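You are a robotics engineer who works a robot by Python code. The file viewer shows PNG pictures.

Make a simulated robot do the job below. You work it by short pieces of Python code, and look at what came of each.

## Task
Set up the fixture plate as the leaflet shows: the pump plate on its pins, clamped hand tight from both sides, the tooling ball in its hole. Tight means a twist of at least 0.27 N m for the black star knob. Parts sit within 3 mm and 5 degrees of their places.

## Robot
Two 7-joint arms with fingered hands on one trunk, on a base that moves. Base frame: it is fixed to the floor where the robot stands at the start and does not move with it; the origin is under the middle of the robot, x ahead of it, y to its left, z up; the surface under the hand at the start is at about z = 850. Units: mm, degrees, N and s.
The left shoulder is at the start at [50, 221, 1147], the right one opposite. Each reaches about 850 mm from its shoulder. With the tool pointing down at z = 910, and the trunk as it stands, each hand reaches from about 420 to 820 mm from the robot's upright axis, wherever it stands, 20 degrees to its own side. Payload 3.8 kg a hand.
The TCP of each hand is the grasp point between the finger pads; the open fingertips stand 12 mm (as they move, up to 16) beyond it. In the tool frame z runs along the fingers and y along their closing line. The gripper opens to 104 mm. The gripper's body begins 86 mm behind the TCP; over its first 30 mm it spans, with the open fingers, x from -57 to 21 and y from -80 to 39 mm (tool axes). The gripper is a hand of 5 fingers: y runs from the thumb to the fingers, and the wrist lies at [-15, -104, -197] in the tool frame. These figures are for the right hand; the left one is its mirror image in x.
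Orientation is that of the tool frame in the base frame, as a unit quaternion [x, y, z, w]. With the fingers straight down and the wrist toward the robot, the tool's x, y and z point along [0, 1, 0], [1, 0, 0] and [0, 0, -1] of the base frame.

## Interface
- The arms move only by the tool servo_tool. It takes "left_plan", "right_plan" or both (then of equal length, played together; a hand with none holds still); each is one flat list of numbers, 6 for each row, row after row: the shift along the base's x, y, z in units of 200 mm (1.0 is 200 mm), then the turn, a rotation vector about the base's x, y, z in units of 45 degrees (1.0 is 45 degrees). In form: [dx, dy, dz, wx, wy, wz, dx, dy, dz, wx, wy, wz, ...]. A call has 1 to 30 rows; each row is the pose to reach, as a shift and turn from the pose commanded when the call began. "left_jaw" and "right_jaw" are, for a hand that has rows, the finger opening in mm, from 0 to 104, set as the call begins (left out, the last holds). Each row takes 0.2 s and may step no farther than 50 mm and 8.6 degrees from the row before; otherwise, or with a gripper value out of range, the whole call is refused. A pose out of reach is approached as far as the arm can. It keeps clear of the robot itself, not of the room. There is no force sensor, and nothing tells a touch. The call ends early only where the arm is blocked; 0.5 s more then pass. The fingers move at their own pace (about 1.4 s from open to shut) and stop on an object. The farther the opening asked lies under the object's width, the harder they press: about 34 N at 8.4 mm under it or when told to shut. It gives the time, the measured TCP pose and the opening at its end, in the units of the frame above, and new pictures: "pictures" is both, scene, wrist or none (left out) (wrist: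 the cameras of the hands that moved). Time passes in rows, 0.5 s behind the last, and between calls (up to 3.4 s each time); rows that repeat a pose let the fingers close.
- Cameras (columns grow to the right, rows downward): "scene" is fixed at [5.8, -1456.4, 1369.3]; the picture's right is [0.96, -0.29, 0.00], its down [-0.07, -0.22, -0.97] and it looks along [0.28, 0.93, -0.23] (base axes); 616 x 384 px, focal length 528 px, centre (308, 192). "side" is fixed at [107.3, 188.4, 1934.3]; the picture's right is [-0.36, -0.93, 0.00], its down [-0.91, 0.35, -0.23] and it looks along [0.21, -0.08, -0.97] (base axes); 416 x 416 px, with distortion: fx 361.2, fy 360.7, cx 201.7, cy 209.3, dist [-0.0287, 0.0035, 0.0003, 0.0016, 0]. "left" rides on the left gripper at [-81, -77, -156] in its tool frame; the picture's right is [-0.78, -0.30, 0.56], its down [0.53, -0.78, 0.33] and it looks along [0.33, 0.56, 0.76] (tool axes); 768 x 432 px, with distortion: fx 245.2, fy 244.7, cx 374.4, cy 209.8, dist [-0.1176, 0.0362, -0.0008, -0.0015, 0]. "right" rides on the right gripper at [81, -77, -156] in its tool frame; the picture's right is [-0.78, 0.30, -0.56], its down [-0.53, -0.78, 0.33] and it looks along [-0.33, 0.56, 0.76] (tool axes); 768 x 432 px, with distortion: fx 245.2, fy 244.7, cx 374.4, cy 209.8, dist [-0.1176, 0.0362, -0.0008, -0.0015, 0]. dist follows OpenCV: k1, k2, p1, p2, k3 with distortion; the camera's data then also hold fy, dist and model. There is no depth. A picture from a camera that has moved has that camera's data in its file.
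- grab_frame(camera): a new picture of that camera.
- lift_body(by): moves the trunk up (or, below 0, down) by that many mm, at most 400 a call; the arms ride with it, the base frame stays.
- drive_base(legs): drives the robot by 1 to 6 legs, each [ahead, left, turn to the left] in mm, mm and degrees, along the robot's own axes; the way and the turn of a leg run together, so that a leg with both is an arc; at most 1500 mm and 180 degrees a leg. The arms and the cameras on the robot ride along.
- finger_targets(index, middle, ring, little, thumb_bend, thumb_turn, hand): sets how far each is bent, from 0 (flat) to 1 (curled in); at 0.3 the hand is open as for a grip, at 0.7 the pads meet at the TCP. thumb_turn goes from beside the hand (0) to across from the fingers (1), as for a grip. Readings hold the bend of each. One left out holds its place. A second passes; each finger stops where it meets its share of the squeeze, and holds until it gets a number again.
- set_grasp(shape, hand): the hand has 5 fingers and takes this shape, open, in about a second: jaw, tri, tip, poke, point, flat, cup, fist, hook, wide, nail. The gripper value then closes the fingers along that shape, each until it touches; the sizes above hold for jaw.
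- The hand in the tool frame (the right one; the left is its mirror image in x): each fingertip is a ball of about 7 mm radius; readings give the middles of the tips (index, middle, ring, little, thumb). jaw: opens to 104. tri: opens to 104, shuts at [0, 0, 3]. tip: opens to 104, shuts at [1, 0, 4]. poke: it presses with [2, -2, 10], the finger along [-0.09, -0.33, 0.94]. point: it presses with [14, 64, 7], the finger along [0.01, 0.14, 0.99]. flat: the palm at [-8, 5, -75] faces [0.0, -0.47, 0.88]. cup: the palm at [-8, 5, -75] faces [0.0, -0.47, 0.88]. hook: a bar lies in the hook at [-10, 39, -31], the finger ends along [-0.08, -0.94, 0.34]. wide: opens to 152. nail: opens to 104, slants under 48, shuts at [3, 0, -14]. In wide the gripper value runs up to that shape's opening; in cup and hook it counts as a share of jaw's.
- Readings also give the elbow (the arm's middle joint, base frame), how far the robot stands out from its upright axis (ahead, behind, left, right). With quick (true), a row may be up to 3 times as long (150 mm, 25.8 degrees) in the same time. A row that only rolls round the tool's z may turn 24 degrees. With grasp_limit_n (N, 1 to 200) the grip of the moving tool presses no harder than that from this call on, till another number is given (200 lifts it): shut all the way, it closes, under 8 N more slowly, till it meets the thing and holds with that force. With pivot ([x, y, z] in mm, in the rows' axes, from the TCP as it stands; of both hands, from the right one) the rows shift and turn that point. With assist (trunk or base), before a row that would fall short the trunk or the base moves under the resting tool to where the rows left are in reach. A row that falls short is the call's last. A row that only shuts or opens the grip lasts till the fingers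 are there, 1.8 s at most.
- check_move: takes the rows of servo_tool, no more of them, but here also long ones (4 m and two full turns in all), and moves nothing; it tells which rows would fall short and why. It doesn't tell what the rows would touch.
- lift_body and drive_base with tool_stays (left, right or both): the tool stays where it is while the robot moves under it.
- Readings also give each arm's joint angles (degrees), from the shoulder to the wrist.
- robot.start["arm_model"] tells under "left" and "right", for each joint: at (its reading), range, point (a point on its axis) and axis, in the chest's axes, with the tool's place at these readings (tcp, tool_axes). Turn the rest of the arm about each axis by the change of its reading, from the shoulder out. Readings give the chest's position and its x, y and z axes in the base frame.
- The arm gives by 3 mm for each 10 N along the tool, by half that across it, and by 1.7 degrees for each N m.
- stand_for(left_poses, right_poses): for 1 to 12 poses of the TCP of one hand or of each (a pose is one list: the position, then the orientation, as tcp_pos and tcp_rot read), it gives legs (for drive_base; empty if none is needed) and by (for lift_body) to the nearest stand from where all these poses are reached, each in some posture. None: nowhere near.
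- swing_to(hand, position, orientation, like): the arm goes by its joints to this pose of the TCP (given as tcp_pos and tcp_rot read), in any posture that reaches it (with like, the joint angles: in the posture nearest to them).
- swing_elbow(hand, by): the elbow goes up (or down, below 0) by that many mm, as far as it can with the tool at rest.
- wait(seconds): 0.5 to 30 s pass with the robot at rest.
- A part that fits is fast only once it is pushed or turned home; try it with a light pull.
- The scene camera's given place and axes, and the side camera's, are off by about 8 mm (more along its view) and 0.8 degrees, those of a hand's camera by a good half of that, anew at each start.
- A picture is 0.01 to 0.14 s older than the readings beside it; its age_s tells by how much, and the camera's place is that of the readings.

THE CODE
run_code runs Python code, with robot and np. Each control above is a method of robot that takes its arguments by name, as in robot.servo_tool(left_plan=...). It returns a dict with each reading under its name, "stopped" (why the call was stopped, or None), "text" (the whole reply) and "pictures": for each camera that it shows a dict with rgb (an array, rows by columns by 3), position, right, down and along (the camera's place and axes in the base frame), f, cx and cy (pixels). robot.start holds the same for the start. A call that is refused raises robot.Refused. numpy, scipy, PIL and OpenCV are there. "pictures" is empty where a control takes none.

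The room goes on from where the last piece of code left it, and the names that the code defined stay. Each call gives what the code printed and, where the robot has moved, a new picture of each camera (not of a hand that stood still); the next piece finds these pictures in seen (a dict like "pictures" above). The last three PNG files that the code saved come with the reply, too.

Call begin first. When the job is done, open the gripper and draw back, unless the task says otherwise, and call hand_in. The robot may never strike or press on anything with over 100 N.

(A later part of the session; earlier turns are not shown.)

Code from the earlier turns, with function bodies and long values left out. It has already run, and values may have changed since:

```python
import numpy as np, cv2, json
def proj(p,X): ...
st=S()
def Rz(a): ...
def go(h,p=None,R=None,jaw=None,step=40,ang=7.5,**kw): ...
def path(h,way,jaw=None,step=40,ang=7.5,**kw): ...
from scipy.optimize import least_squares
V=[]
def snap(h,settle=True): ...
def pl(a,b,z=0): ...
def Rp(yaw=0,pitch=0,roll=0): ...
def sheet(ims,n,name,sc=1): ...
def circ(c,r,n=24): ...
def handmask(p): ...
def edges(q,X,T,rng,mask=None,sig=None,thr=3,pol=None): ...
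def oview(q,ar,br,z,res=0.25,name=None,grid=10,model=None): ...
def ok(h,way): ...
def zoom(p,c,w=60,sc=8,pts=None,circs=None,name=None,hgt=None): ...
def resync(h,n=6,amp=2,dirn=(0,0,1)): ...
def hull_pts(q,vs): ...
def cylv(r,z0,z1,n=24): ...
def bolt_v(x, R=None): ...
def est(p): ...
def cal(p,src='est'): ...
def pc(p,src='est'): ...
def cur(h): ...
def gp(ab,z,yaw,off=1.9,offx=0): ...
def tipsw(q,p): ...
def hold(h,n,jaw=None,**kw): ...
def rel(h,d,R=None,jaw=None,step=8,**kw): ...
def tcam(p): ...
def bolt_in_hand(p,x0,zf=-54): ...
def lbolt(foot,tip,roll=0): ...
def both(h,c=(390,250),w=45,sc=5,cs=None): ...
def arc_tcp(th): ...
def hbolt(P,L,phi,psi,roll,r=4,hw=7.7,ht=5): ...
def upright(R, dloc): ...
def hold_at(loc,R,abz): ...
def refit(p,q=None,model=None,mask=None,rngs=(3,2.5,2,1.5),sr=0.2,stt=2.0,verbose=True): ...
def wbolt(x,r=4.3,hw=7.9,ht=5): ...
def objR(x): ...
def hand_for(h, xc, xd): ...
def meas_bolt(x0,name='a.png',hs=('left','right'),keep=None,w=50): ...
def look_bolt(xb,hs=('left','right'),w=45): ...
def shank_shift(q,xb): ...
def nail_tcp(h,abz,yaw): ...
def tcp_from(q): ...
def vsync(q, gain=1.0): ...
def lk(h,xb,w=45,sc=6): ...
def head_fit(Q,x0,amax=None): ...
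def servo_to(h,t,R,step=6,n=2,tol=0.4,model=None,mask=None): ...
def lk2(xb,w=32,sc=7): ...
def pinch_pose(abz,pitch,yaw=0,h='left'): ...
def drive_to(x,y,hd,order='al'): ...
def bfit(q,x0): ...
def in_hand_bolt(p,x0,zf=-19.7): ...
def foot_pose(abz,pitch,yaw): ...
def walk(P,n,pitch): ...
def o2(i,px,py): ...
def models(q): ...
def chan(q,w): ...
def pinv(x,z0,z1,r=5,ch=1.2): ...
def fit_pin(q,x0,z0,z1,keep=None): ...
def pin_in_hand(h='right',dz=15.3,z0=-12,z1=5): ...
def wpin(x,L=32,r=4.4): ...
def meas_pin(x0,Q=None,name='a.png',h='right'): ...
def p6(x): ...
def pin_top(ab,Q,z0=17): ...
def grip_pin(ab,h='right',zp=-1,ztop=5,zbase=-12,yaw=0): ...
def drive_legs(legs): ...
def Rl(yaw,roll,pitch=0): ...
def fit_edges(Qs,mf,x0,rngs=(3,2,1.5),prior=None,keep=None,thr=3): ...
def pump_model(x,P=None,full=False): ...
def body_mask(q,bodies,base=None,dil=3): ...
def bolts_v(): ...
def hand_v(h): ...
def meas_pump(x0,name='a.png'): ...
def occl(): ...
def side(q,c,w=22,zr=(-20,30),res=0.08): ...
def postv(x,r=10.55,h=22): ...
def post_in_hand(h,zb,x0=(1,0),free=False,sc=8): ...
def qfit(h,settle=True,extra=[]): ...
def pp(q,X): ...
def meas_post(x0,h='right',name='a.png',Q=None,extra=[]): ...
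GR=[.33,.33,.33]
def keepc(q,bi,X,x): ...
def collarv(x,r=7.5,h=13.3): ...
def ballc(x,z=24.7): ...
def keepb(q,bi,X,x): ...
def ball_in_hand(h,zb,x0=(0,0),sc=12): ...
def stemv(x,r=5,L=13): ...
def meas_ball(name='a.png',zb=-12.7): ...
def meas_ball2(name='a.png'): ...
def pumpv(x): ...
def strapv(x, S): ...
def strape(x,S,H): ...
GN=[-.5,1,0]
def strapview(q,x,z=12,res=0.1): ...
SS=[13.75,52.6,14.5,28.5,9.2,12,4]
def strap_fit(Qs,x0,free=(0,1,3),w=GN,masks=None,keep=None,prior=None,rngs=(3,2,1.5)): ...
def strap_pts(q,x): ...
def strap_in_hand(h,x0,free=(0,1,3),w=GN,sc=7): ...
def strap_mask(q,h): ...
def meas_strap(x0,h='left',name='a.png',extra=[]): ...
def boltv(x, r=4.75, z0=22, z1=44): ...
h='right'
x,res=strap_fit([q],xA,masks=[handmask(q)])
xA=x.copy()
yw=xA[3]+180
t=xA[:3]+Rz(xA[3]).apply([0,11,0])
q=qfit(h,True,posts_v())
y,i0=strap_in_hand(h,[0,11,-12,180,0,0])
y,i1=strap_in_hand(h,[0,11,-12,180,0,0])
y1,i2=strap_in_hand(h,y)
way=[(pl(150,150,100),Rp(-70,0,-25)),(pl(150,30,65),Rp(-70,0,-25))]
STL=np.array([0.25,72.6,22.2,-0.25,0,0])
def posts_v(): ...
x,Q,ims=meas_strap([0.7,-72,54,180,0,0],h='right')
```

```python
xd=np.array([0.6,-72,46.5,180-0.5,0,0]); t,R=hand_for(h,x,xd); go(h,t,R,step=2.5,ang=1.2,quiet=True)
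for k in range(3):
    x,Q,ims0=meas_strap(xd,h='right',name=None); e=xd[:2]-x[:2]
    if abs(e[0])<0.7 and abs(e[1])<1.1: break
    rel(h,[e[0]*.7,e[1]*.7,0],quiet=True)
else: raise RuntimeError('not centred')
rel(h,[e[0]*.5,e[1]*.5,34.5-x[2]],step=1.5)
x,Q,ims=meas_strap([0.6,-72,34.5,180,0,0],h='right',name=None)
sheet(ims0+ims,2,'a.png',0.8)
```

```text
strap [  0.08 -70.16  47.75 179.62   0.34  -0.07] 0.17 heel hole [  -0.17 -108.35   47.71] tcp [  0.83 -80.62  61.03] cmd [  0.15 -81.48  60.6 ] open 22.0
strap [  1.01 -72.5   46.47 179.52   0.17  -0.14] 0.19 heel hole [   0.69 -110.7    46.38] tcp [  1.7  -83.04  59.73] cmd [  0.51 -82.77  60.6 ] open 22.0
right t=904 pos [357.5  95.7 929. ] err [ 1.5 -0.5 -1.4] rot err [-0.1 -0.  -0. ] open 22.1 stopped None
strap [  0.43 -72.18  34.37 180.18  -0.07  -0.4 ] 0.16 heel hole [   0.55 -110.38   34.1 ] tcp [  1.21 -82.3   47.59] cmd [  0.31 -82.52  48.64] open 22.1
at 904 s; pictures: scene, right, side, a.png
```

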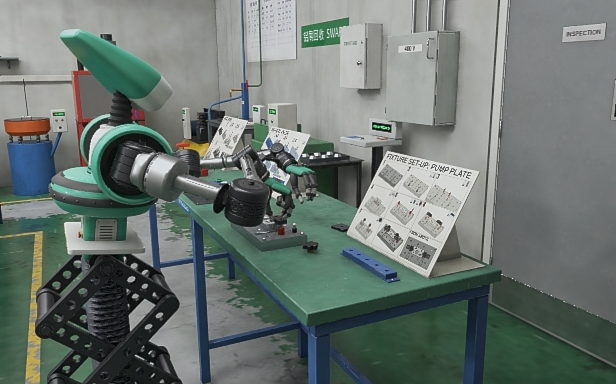

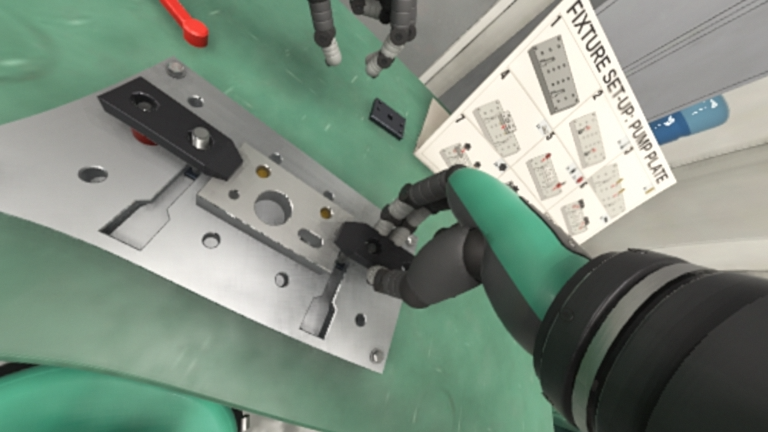

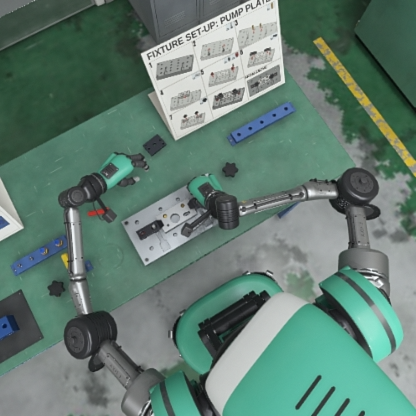

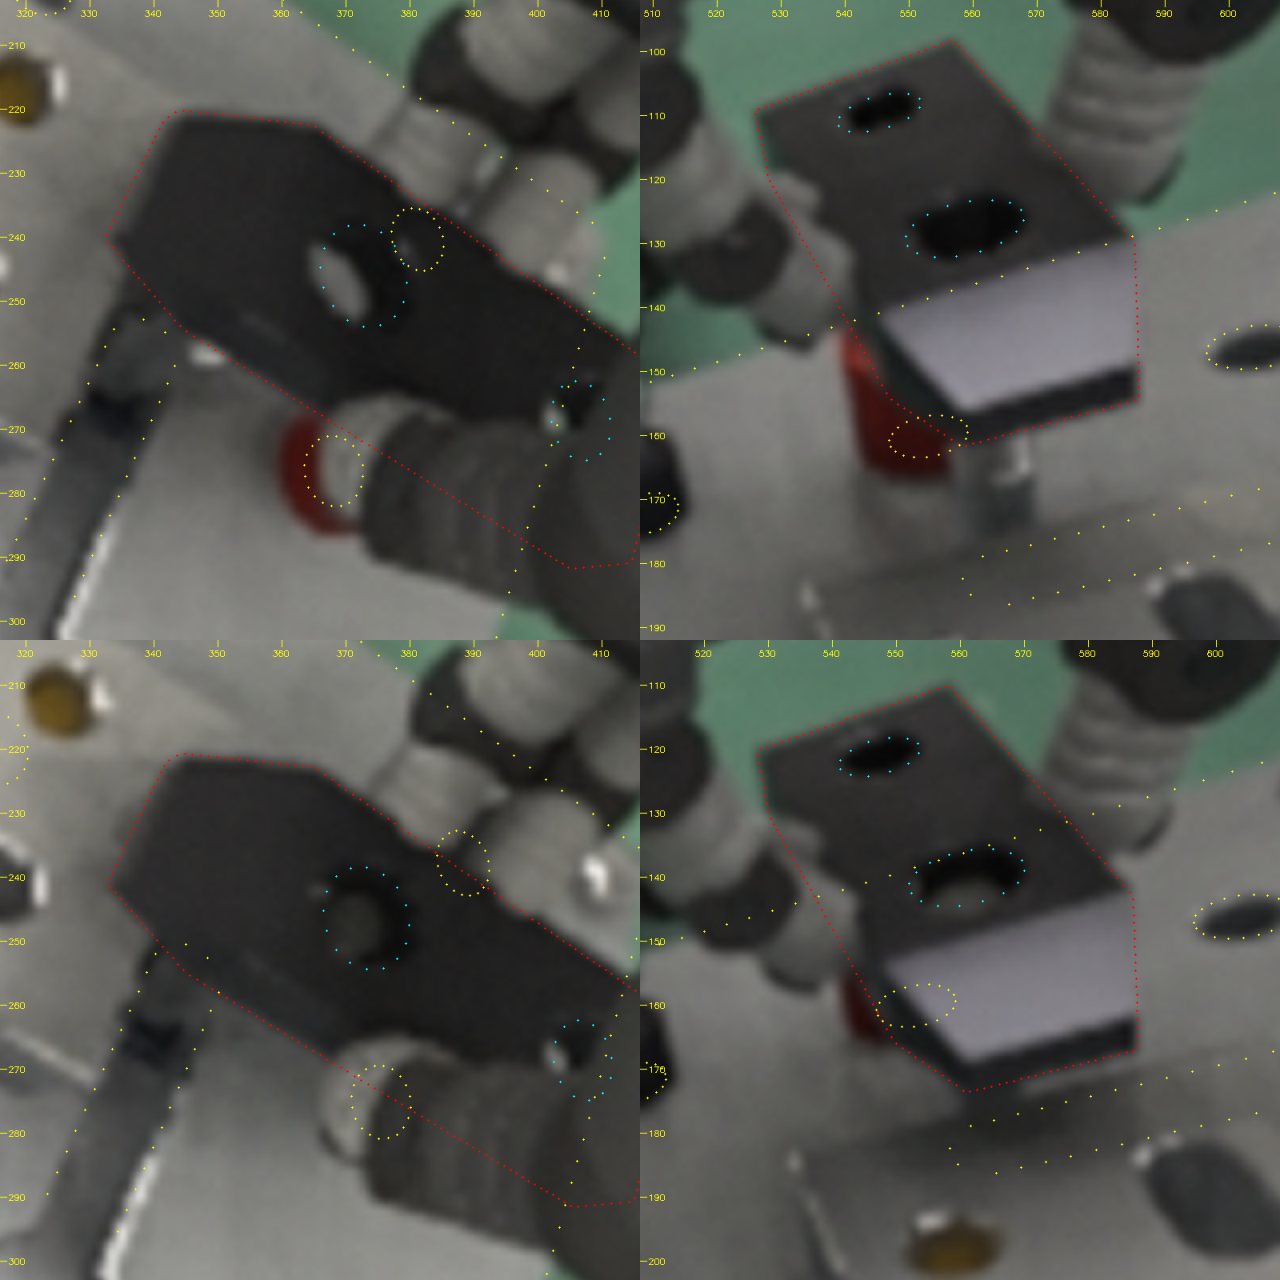

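```python
rel(h,[-0.2,0.1,-7],step=1.2,quiet=True)
x,Q,ims0=meas_strap([0.3,-72,27.3,180,0,0],h='right',name=None)
if x[2]>29 or abs(x[5])>3: raise RuntimeError('caught')
rel(h,[(0.2-x[0])*.5,(-71.9-x[1])*.5,21.8-x[2]],step=1.1)
x,Q,ims=meas_strap([0.3,-72,22,180,0,0],h='right',name=None)
sheet(ims0+ims,2,'a.png',0.8)
```

```text
strap [  0.16 -71.57  28.63 180.04   0.11  -0.74] 0.17 heel hole [   0.18 -109.77   28.14] tcp [  0.95 -81.74  41.79] cmd [  0.11 -82.42  41.64] open 22.1
right t=908 pos [355.6  95.9 916.4] err [-0.3 -0.2 -0.2] rot err [ 0.1 -0.  -0.2] open 22.1 stopped None
strap [ -0.33 -71.33  21.98 179.38   0.24  -1.06] 0.17 heel hole [  -0.74 -109.52   21.27] tcp [  0.37 -82.38  34.85] cmd [  0.13 -82.58  34.81] open 22.1
at 908 s; pictures: scene, right, side, a.png
```

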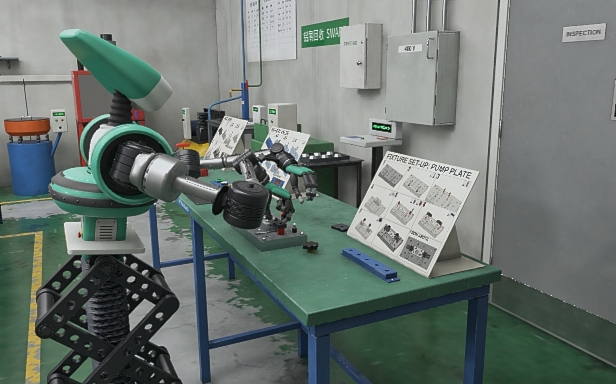

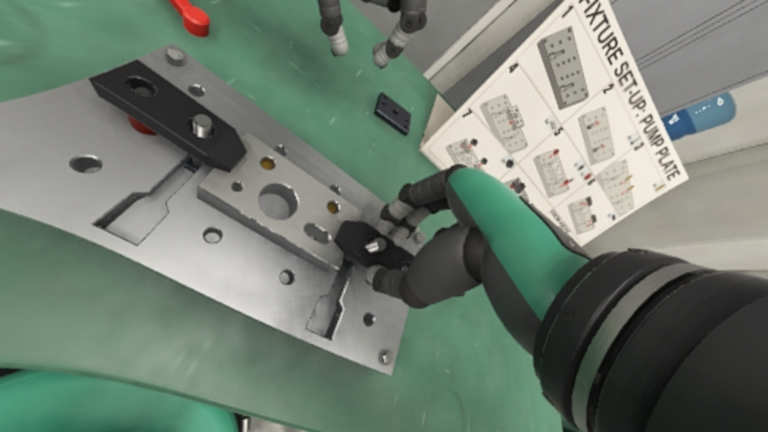

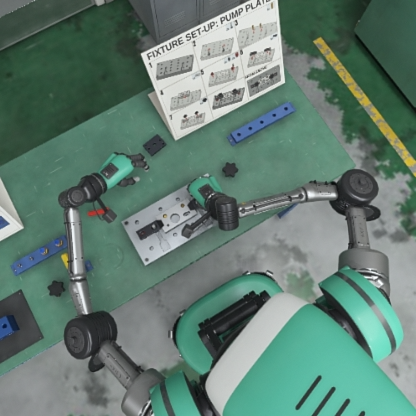

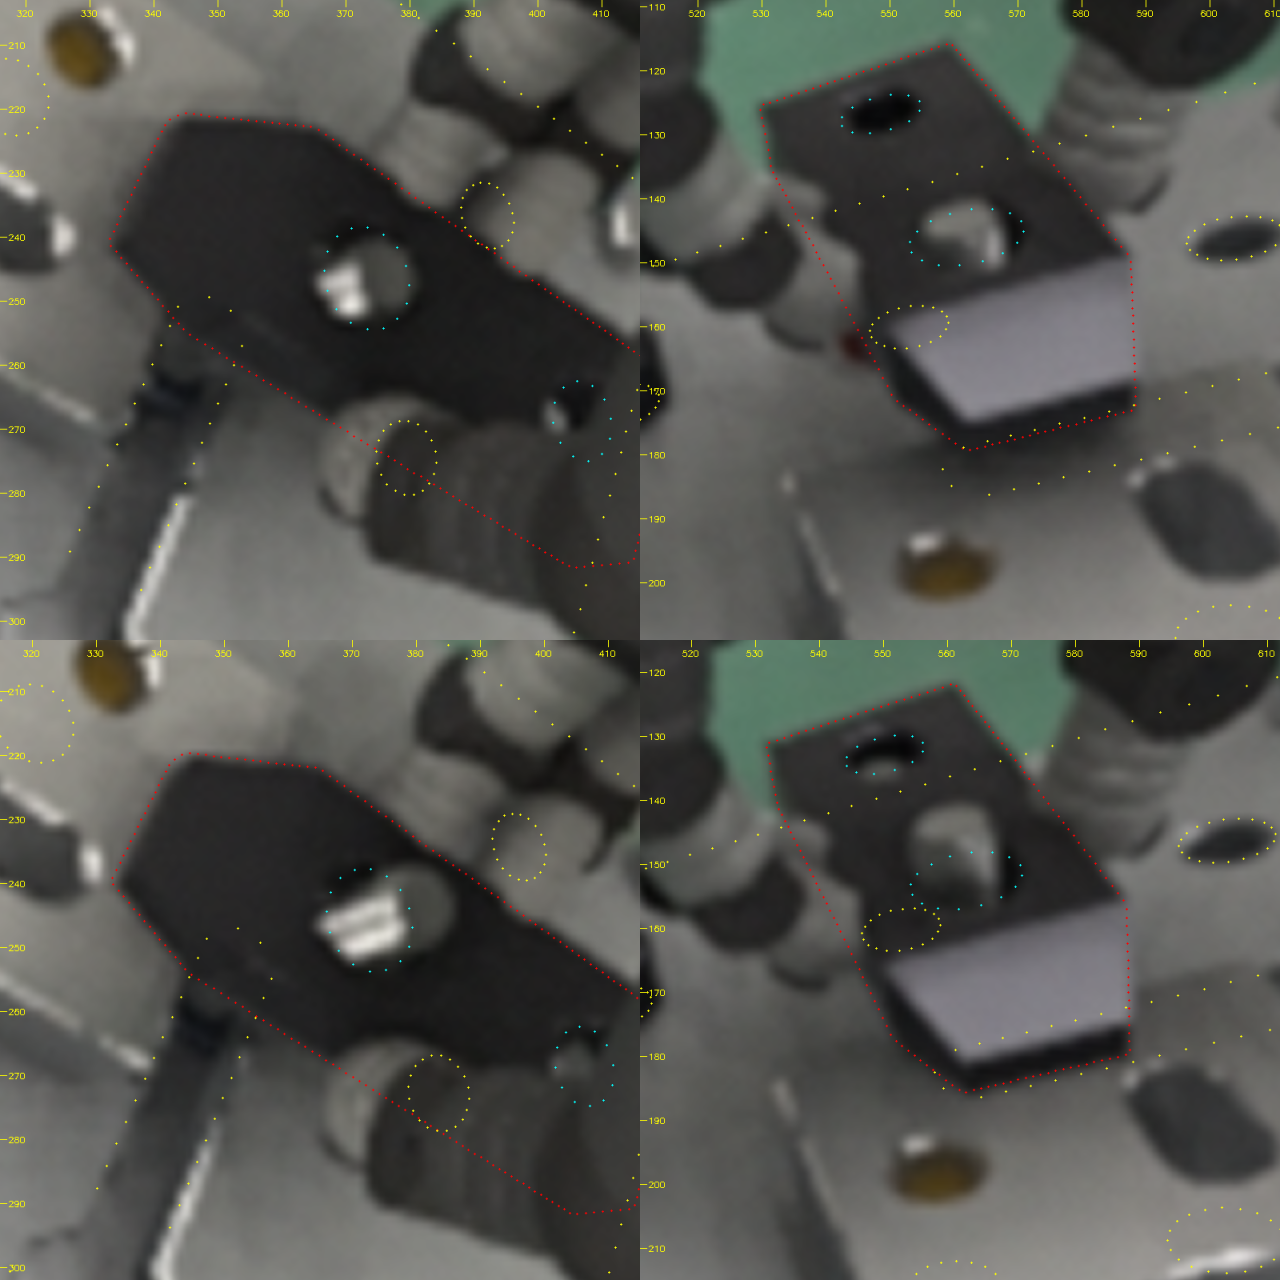

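```python
hold(h,4,jaw=36); rel(h,[0,0,10],step=3,quiet=True); rel(h,[0,0,45],step=10)
x,Q,ims=meas_strap([0,-71.5,22,180,0,0],h='right',name='a.png'); STR=x.copy(); STR[4:]=0
def posts_v(): return [postv([0,s*110,0])[0] for s in(1,-1)]+strapv(STL,SS)+strapv(STR,SS)+[collarv([45,-110,0],7.5,31)[0]]
# views of knob A from what was taken so far
ks=[]
for p in V[-130:]:
    q=pc(p); u=proj(q,[53,-222,-20]); d=np.array([53,-222,-20])-q['position']
    if d@np.array(q['along'])>50 and 30<u[0]<738 and 30<u[1]<402 and not handmask(p)[int(u[1]),int(u[0])] and np.linalg.norm(d)<330 and all(np.linalg.norm(q['position']-s['position'])>30 for s in ks):
        ks.append(q); print(p['id'],p['h'],q['position'].round(0),np.linalg.norm(d).round(0),np.degrees(np.arcsin(-d[2]/np.linalg.norm(d))).round(0),u.round(0))
sheet([zoom(q,proj(q,[53,-222,-20]),50,4) for q in ks],4,'b.png')
```

```text
right t=910 pos [355.9  95.9 916. ] err [ 0.  -0.2 -0.6] rot err [-0.1 -0.  -0. ] open 35.9 stopped None
right t=913 pos [355.5  97.1 972.1] err [-0.4  1.   0.5] rot err [ 0.1 -0.   0.1] open 35.9 stopped None
strap [ -0.35 -70.96  22.31 179.82  -0.05  -0.92] 0.17 heel hole [  -0.46 -109.16   21.7 ] tcp [  0.89 -83.54  89.3 ] cmd [  0.13 -82.58  89.81] open 35.9
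245 left [-78. -44. 191.] 305.0 44.0 [578. 124.]
256 right [ -64. -448.  126.] 293.0 30.0 [321.  91.]
306 right [  47. -302.  194.] 229.0 69.0 [ 90. 246.]
307 right [  49. -303.  159.] 196.0 66.0 [ 53. 236.]
312 right [ -77. -108.  195.] 276.0 51.0 [395. 367.]
324 right [-115. -178.  178.] 264.0 49.0 [293. 347.]
at 914 s; pictures: scene, right, side, a.png, b.png
```

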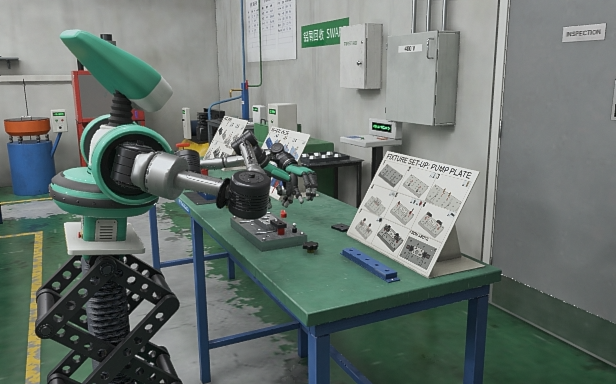

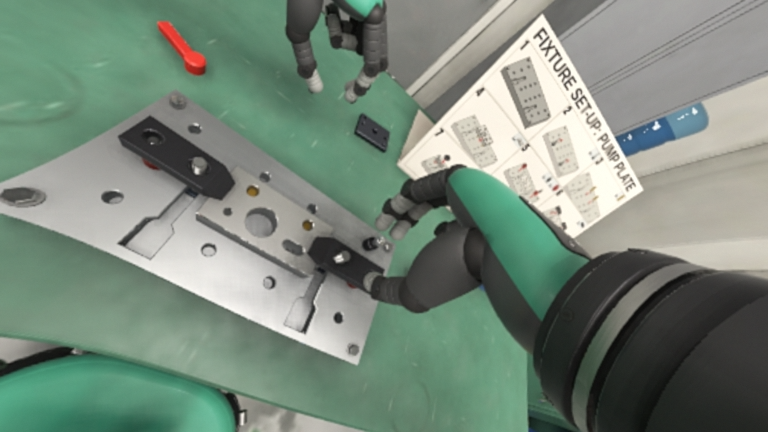

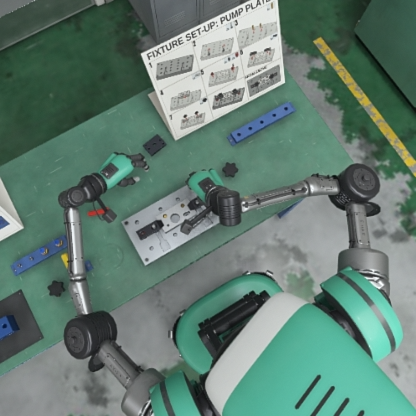

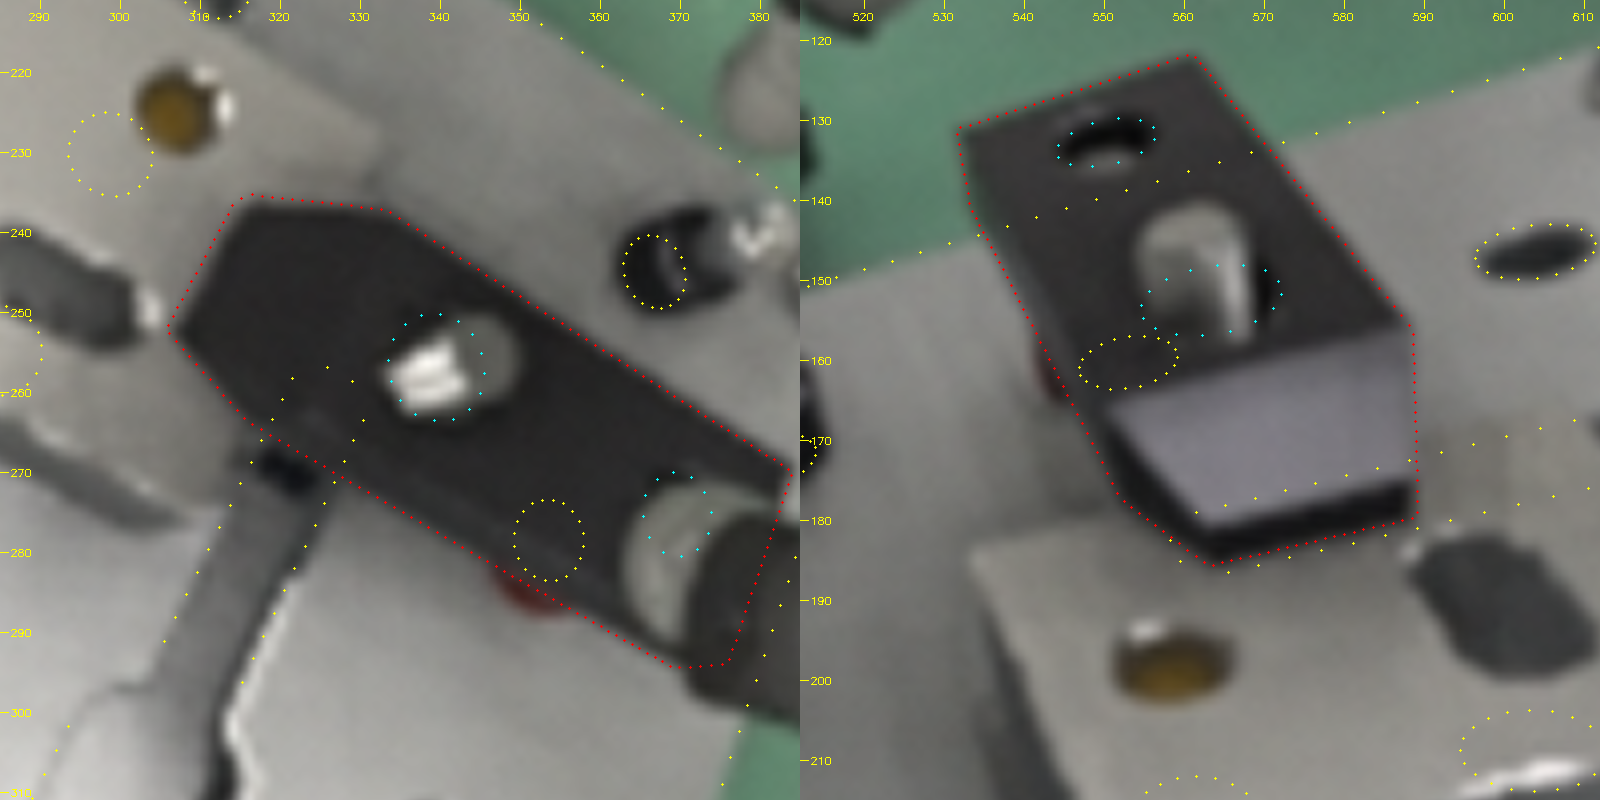

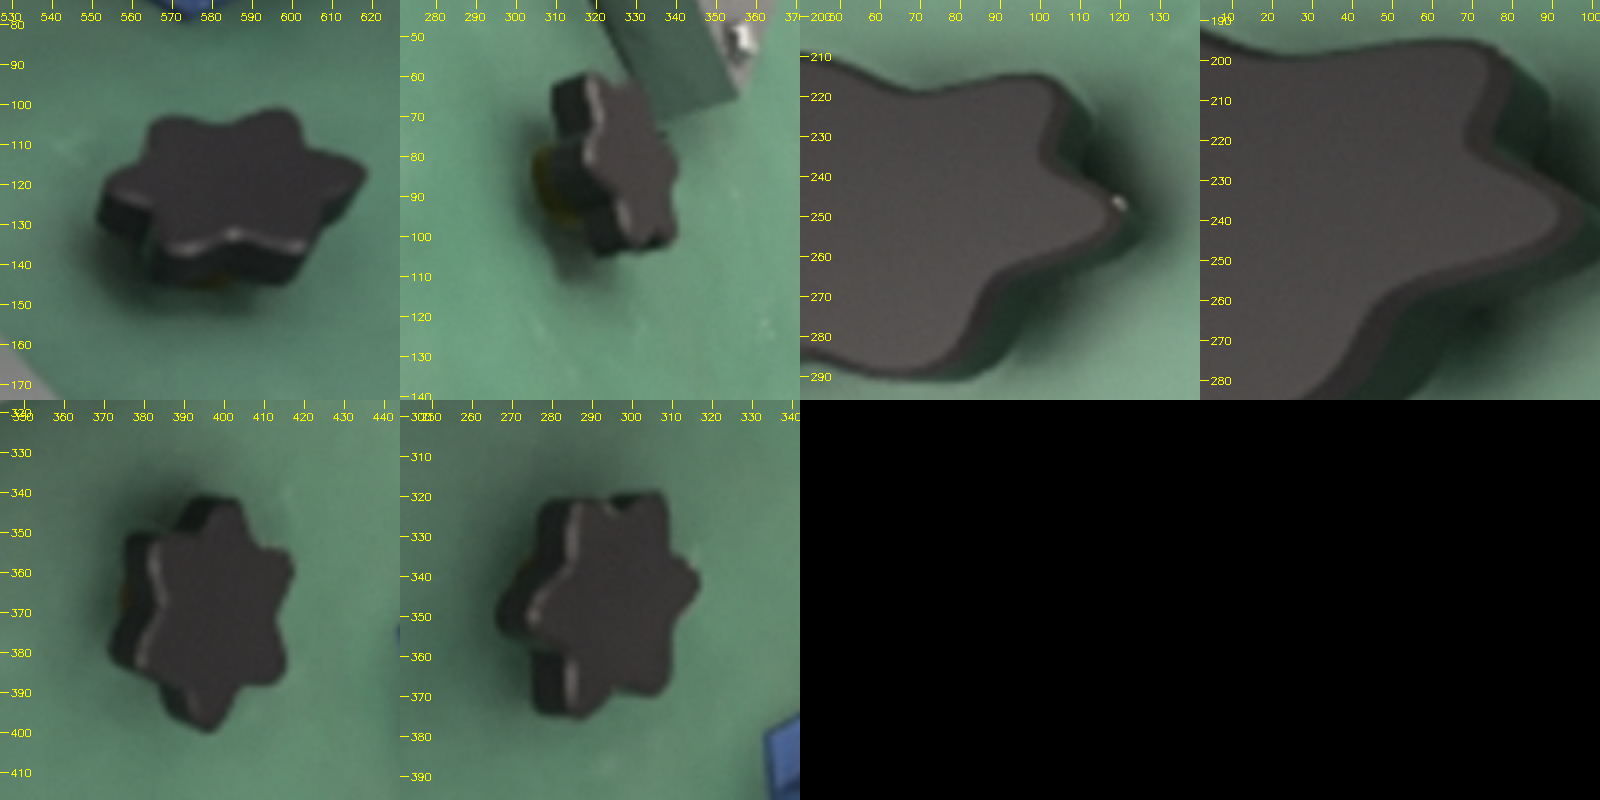

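```python
def star(K,n=96):
    th=np.arange(n)*2*np.pi/n; r=K[0]+K[1]*np.cos(6*th)+K[2]*np.cos(12*th); dr=-6*K[1]*np.sin(6*th)-12*K[2]*np.sin(12*th)
    P=np.stack([r*np.cos(th),r*np.sin(th),0*th],1); T=np.stack([dr*np.cos(th)-r*np.sin(th),dr*np.sin(th)+r*np.cos(th),0*th],1); T/=np.linalg.norm(T,axis=1)[:,None]
    return P,T
def knob_pts(x,K):
    # x=[a,b,z of hub bottom,lobe angle,tilt_a,tilt_b]; K=[r0,r1,r2,zb,zt,rh]
    P,T=star(K); H,HT=circ([0,0,0],K[5],32); M=objR(x); o=np.array(x[:3])
    X=np.vstack([P+[0,0,K[4]],P+[0,0,K[3]],H]); return o+M.apply(X),M.apply(np.vstack([T,T,HT]))
def knob_sil(q,x,K):
    X,T=knob_pts(x,K); up=objR(x).apply([0,0,1.]); N=np.cross(T,up); n=96
    if (N[-1]@(X[-1]-np.array(x[:3])))<0: N[2*n:]*=-1
    f=((q['position']-X)*N).sum(1); f/=np.linalg.norm(q['position']-X,axis=1)
    k=np.r_[f[:n]<-0.03,f[n:2*n]>0.03,f[2*n:]>0.03]
    u=proj(q,X); un=proj(q,X+N*0.5)-u; t=proj(q,X+T*0.3)-u; t/=np.linalg.norm(t,axis=1)[:,None]; nn=np.stack([t[:,1],-t[:,0]],1); s=np.sign((nn*un).sum(1)); 
    out=u+nn*s[:,None]*1.2
    polys=[proj(q,X[:n]*(1-w)+X[n:2*n]*w).astype(np.float32) for w in np.linspace(0,1,7)]
    hub=cv2.convexHull(proj(q,np.vstack([X[2*n:],X[2*n:]+up*K[3]])).astype(np.float32))
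    for i in np.where(k)[0]:
        if any(cv2.pointPolygonTest(P,(float(out[i,0]),float(out[i,1])),False)>0 for P in polys+[hub]): k[i]=False
    return np.where(k)[0],s
def knob_fit(Qs,x0,K0,free=(0,1,3),kfree=(),w=GR,masks=None,rngs=(3,2,1.5),prior=None,hubw=1):
    x0=np.array(x0,float); K0=np.array(K0,float); free=list(free); kfree=list(kfree); C=[chan(q,w) for q in Qs]
    def ex(y): x=x0.copy(); K=K0.copy(); x[free]=y[:len(free)]; K[kfree]=y[len(free):]; return x,K
    y=np.r_[x0[free],K0[kfree]]; y0=y.copy(); prior=np.zeros(len(y)) if prior is None else np.array(prior,float)
    for rg in rngs:
        x,K=ex(y); X,T=knob_pts(x,K); D=[]
        for qi,q in enumerate(C):
            k,s=knob_sil(q,x,K); m,n,ww=edges(q,X[k],T[k]*s[k][:,None],rg,masks[qi] if masks else None,pol=1); ww=ww*np.where(k>=192,hubw,1); D.append((q,k,m,n,ww))
        def f(y):
            X=knob_pts(*ex(y))[0]; return np.concatenate([((proj(q,X[k])-m)*n).sum(1)*np.sqrt(ww) for q,k,m,n,ww in D]+[(y-y0)*prior])
        r=least_squares(f,y,loss='soft_l1' if rg>2 else 'cauchy',f_scale=0.4); y=r.x
    rr=r.fun[:-len(y)]; return ex(y)+(np.median(np.abs(rr[rr!=0])),)
def knob_draw(q,x,K): k,s=knob_sil(q,x,K); return proj(q,knob_pts(x,K)[0][k])
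QK=[]
for q0 in ks:
    p=V[q0['id']]
    QK.append(refit(p,mask=body_mask(pc(p),occl()+posts_v()[:2]),verbose=False) if p['id'] in(245,312,324) else pc(p))
oview(QK[-1],(20,90),(-260,-190),-7,0.1,'b.png')
best=None
for ph in(0,15,30,45):
    r=knob_fit([QK[i] for i in(0,1,4,5)],[53,-222,-32,ph,0,0],[22,3,0,12,25,10],kfree=(0,1,3,4),w=GN,rngs=(6,5,4,3)); print(r)
    if best is None or r[2]<best[2]: best=r
xK,KK,res=knob_fit([QK[i] for i in(0,1,4,5)],best[0],best[1],kfree=(0,1,2,3,4,5),w=GN); print(xK,KK,res)
sheet([zoom(q,proj(q,xK[:3]+[0,0,14]),45,6,[knob_draw(q,xK,KK)]) for q in QK],3,'a.png')
```

```text
(array([  47.34, -218.39,  -32.  ,   -4.02,    0.  ,    0.  ]), array([21.14,  3.22,  0.  , 14.  , 25.56, 10.  ]), np.float64(0.3497015852965602))
(array([  46.68, -218.76,  -32.  ,   -8.28,    0.  ,    0.  ]), array([22.99,  1.41,  0.  , 15.01, 25.1 , 10.  ]), np.float64(0.5195303375730386))
(array([  52.62, -222.65,  -32.  ,   33.41,    0.  ,    0.  ]), array([21.72,  3.64,  0.  ,  9.22, 24.71, 10.  ]), np.float64(0.9305685444427161))
(array([  47.33, -218.39,  -32.  ,   56.04,    0.  ,    0.  ]), array([21.19,  3.18,  0.  , 14.  , 25.53, 10.  ]), np.float64(0.3531943178776823))
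[  47.52 -218.48  -32.     -4.16    0.      0.  ] [21.08  3.29  0.05 13.78 25.45 11.4 ] 0.29138615563411363
at 914 s; pictures: b.png, a.png
```

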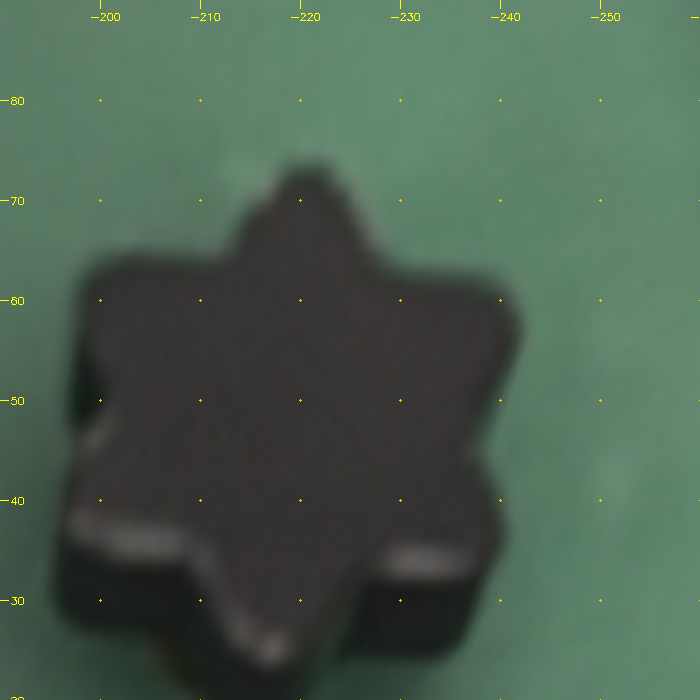

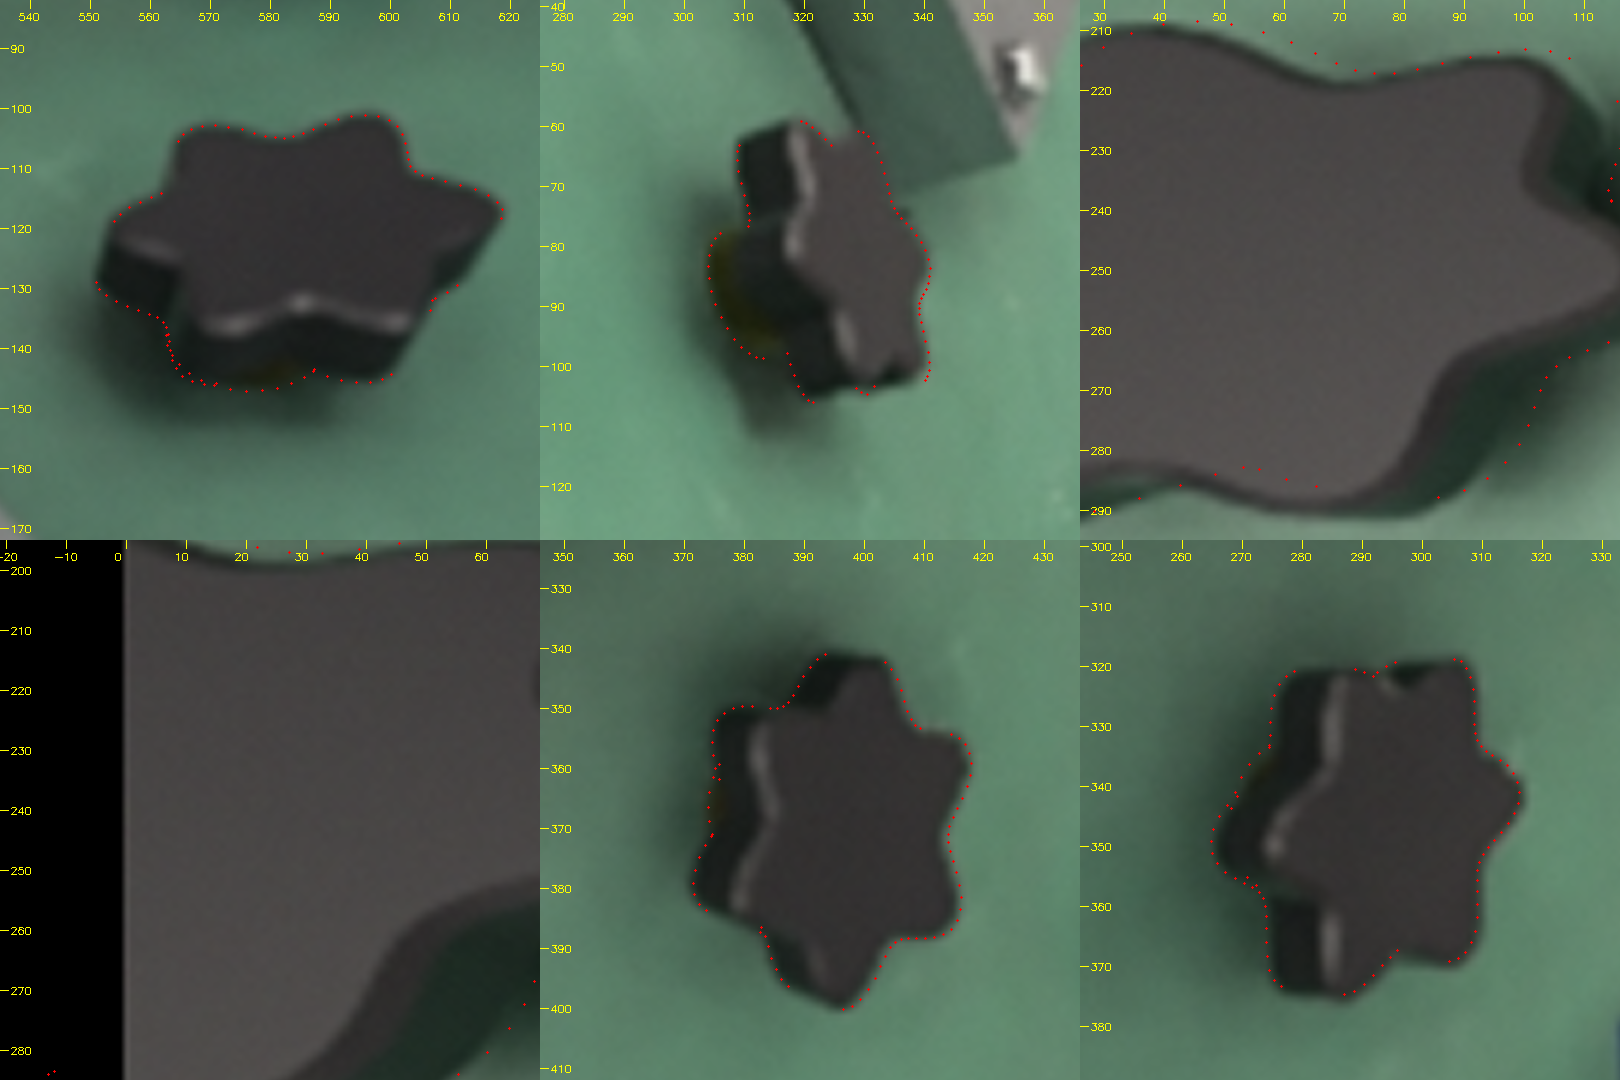

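```python
KK=np.array([21.1,3.3,0,13.8,25.5,11.2])
P=Rz(30).apply(star(KK,720)[0])
def touch(xl,r=7):
    for y in np.arange(40,10,-0.05):
        if np.hypot(P[:,0]-y,P[:,1]-xl).min()<=r: return y
print('thumb',touch(0),touch(0,8),'fingers',touch(9))
def knob_in_hand(h,x0,free=(0,1,3),w=GR,sc=6,prior=None):
    p=snap(h); q=tcam(p); x,K,res=knob_fit([q],x0,KK,free=free,w=w,masks=[handmask(q)],prior=prior)
    print('in hand',x,round(res,2),'tips',p['tips'][[0,1,4]].ravel(),'open',st.last[h+'_opening'])
    return x,zoom(q,proj(q,[0,0,-4]),55,sc,[knob_draw(q,x,KK)])
h='right'; yw=xK[3]+30
way=[(pl(0,-84,105),Rp(1.7)),(pl(47,-218.5,95),Rp(yw)),(pl(47,-218.5,25),Rp(yw),12)]
print(ok(h,way)); path(h,way,jaw=62,step=25); resync(h,4,1.5)
q=qfit(h,True,posts_v()); x,K,res=knob_fit([q],xK,KK,w=GN,masks=[handmask(q)]); print(x,res,'tcp',tcp_from(q)[0],cur(h))
zoom(q,proj(q,x[:3]+[0,0,14]),50,8,[knob_draw(q,x,KK)],name='a.png')
```

```text
thumb 25.25000000000084 26.45000000000077 fingers 28.650000000000645
True
right t=917 pos [425.6 -31.5 905.5] err [ 0.7 -1.5 -1.3] rot err [ 0.3 -0.2 -0.2] open 61.1 stopped None
resync right [ 0.57  0.48  0.27  0.32 -0.11 -0.16] sd [0.98 0.96 0.82 0.03 0.06 0.04]
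[  47.64 -218.16  -32.     -4.77    0.      0.  ] 0.08892355612206758 tcp [  48.36 -217.35   25.92] [  47.64 -218.12   25.27]
at 920 s; pictures: scene, right, side, a.png
```

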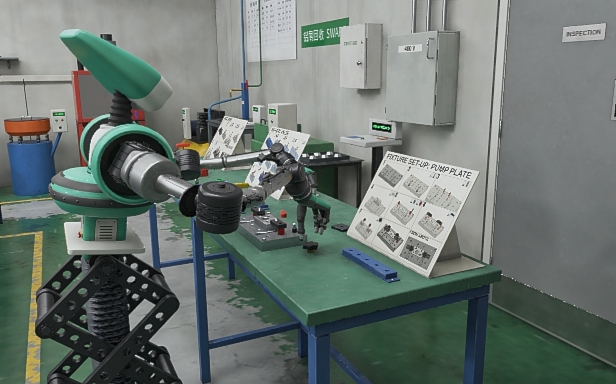

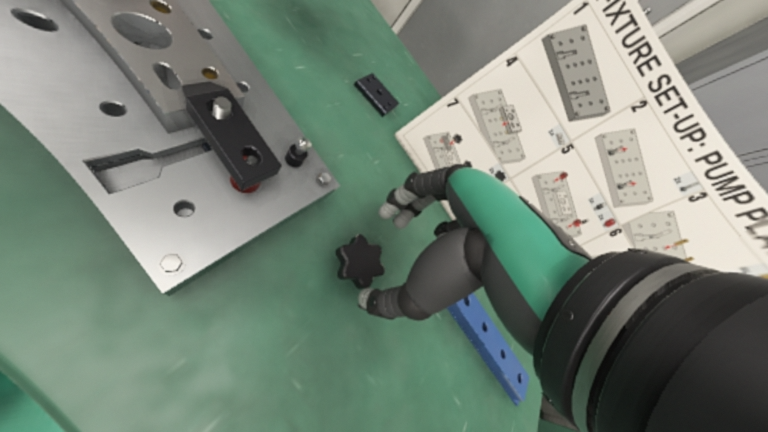

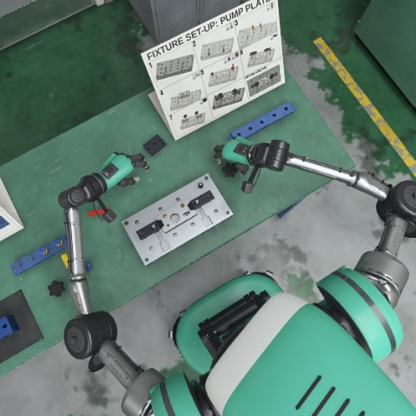

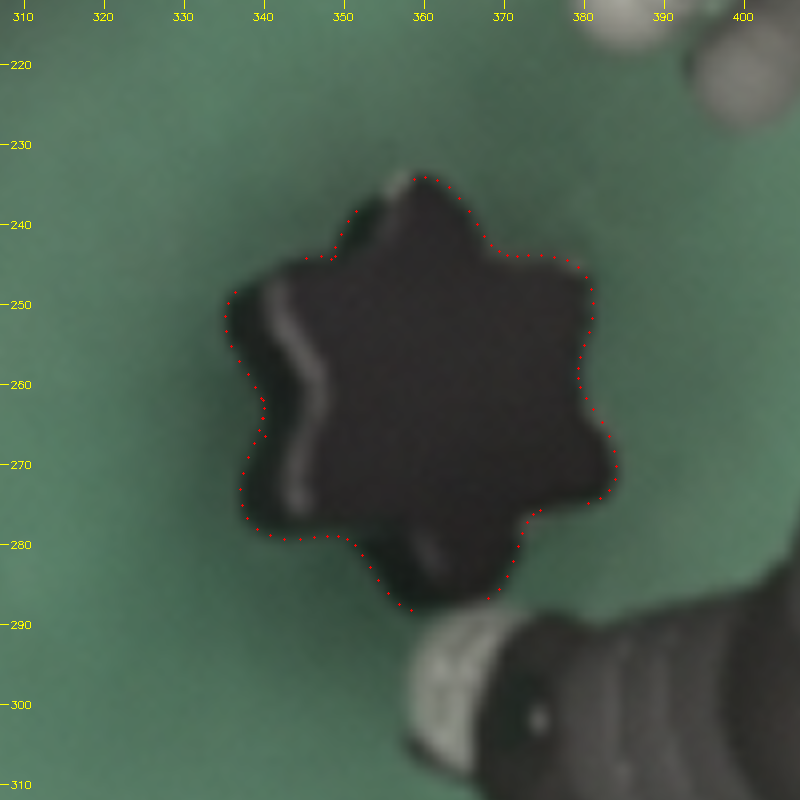

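```python
xK=x.copy(); yw=xK[3]+30; vsync(q,0.7)
t=xK[:3]+Rz(yw).apply([2.2,0,0])
go(h,pl(t[0],t[1],0),Rp(yw),step=7,quiet=True); go(h,pl(t[0],t[1],-9),Rp(yw),step=3)
q=qfit(h,True,posts_v()); print('tcp',tcp_from(q)[0],cur(h)); zt=tcp_from(q)[0][2]
y,i0=knob_in_hand(h,[-2.2,0,-32-zt,-30,0,0],w=GN)
e=y[:2]-[-2.2,0]
if np.abs(e).max()>0.8: rel(h,Rz(yw).apply([e[0]*.7,e[1]*.7,0]))
hold(h,3,jaw=48,grasp_limit_n=14,quiet=True); hold(h,6,jaw=0,grasp_limit_n=14)
y,i1=knob_in_hand(h,[-2.2,0,-32-zt,-30,0,0],w=GN)
rel(h,[0,0,8],step=2.5); y1,i2=knob_in_hand(h,y,w=GN)
sheet([i0,i1,i2],3,'a.png',0.8)
```

```text
vsync right [0.71 0.77 0.66]
right t=922 pos [427.6 -30.1 872.6] err [ 0.3 -1.8 -0.2] rot err [-0.2  0.2 -0.2] open 61.1 stopped None
tcp [  49.62 -218.44   -8.32] [  49.63 -217.22   -9.  ]
in hand [ -1.54   0.99 -23.68 -29.96   0.     0.  ] 0.15 tips [  9.2  37.9   4.2  -8.8  38.2   3.8  -0.4 -39.3   2. ] open 61.1
right t=923 pos [427.5 -29.2 872.8] err [ 0.3 -1.7  0. ] rot err [-0.2  0.1 -0.2] open 61.1 stopped None
right t=927 pos [427.7 -29.2 872.8] err [ 0.5 -1.7  0. ] rot err [-0.2  0.1 -0.2] open 36.1 stopped None
in hand [ -1.    -0.44 -23.68 -28.55   0.     0.  ] 0.18 tips [  7.6  24.1   3.3  -9.6  25.8   4.1   0.3 -26.5   2.5] open 36.1
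right t=928 pos [426.9 -29.  880.5] err [-0.3 -1.5 -0.3] rot err [-0.2  0.2  0.1] open 36.1 stopped None
in hand [ -1.08  -0.5  -23.68 -28.36   0.     0.  ] 0.1 tips [  7.6  24.1   3.3  -9.6  25.8   4.1   0.3 -26.5   2.5] open 36.1
at 929 s; pictures: scene, right, side, a.png
```

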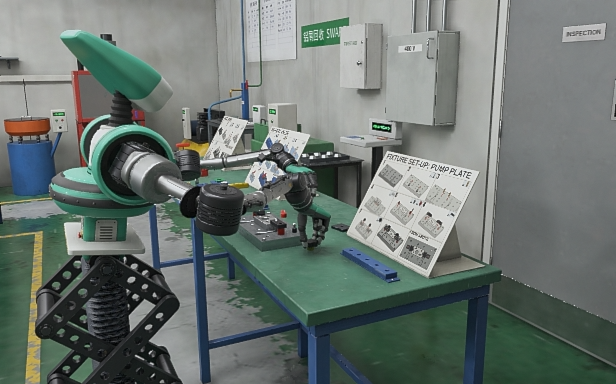

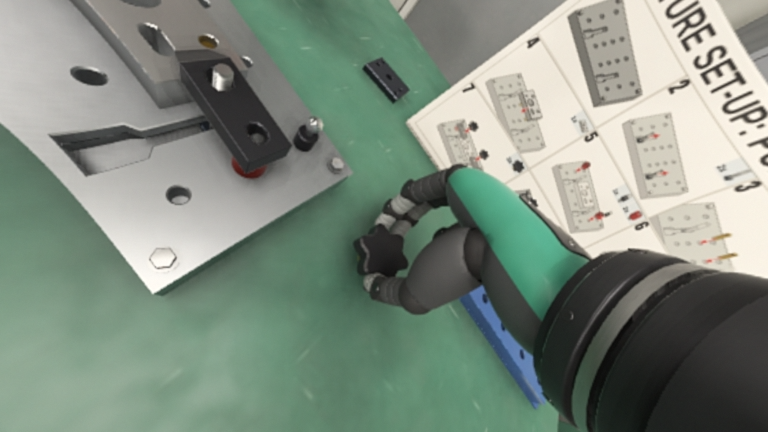

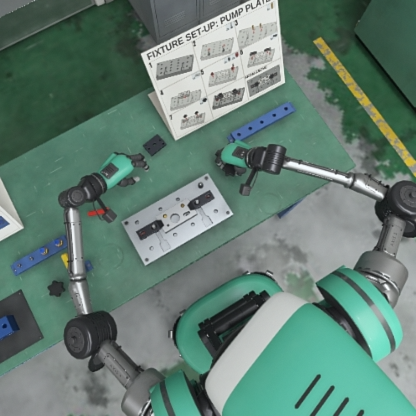

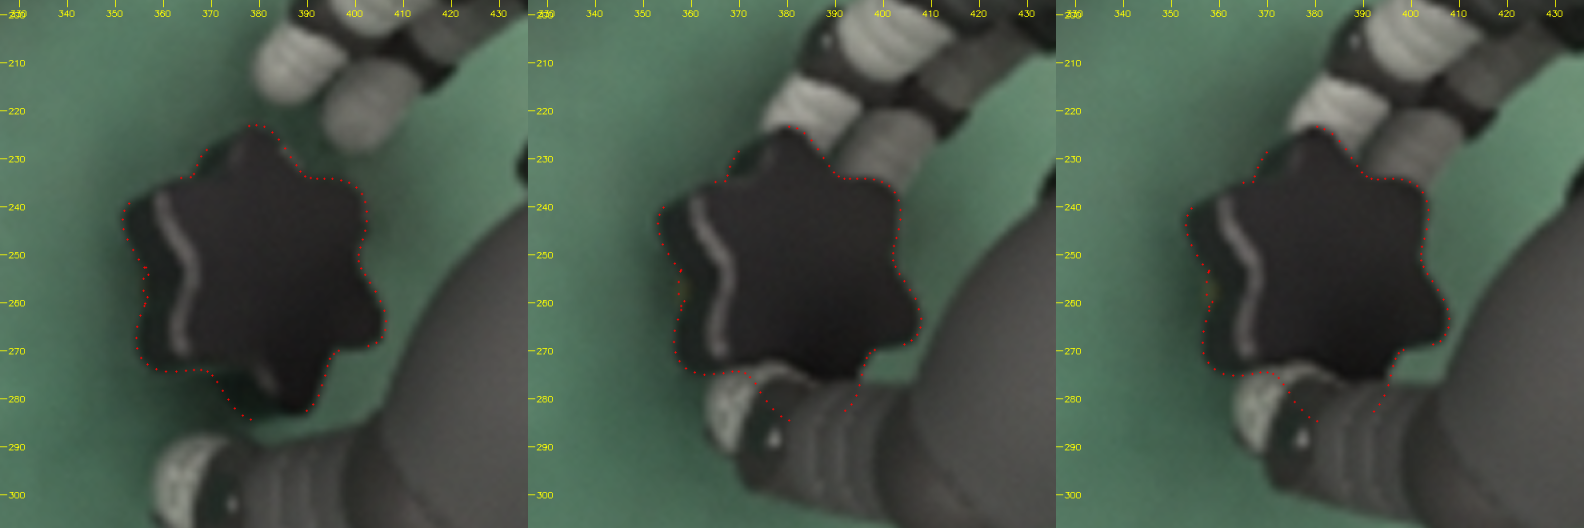

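```python
KH={'right':y1.copy()}
way=[(pl(49,-217,95),Rp(yw),14),(pl(2,-71.3,98),Rp(15))]
print(ok(h,way)); path(h,way,step=20,ang=6)
go(h,pl(2,-71.3,74),Rp(15),step=6,quiet=True); resync(h,4,1.5)
def knobv(x): return [np.array(x[:3])+objR(x).apply(cylv(24.5,13.8,25.5))]
def meas_knob(x0,h='right',name='a.png',free=range(6),extra=[],two=True):
    o='left' if h=='right' else 'right'; ex=posts_v()+knobv(x0)+extra
    Q=[qfit(h,True,ex)]+([qfit(o,False,ex)] if two else [])
    free=list(free)
    x,K,res=knob_fit(Q,x0,KK,free=free,masks=[strap_mask(q,h) for q in Q],prior=[[.02,.02,.05,.02,.08,.08][i] for i in free],hubw=0.3)
    print('knob',x,round(res,2),'tcp',tcp_from(Q[0])[0],'cmd',cur(h),'open',st.last[h+'_opening'])
    ims=[zoom(q,proj(q,x[:3]+[0,0,10]),45,8,[knob_draw(q,x,KK),hull_pts(q,boltv([BT[h][0],BT[h][1],0,0],4.75,34,43.4)[0])[::2]]) for q in Q]
    if name: sheet(ims,2,name)
    return x,Q,ims
BT={'right':np.array([0.9,-72.0]),'left':np.array([0.5,71.7])}
x,Q,ims=meas_knob([1,-72,50.3,15-28.4,0,0])
for y0,y1_ in((15,110),(15,120),(15,-40),(15,-55)):
    print(y1_,ok(h,[(pl(2,-71.3,66),Rp(a)) for a in np.linspace(y0,y1_,6)]))
print(robot.start['arm_model']['right'].keys() if isinstance(robot.start['arm_model']['right'],dict) else robot.start['arm_model']['right'])
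```

```text
True
right t=932 pos [354.7 106.  976.1] err [-1.1 -1.6 -3.7] rot err [0.  0.  0.1] open 35.5 stopped None
resync right [-1.27 -0.65 -0.42 -0.01  0.07  0.06] sd [0.66 0.68 0.68 0.03 0.07 0.04]
knob [ -1.3  -72.3   50.38 -13.09   0.59   0.27] 0.21 tcp [  0.95 -72.16  73.48] cmd [  0.64 -71.72  73.58] open 35.9
110 True
120 True
-40 True
-55 True
dict_keys(['at', 'range', 'point', 'axis', 'slides', 'tcp', 'tool_axes'])
at 936 s; pictures: scene, right, side, a.png
```

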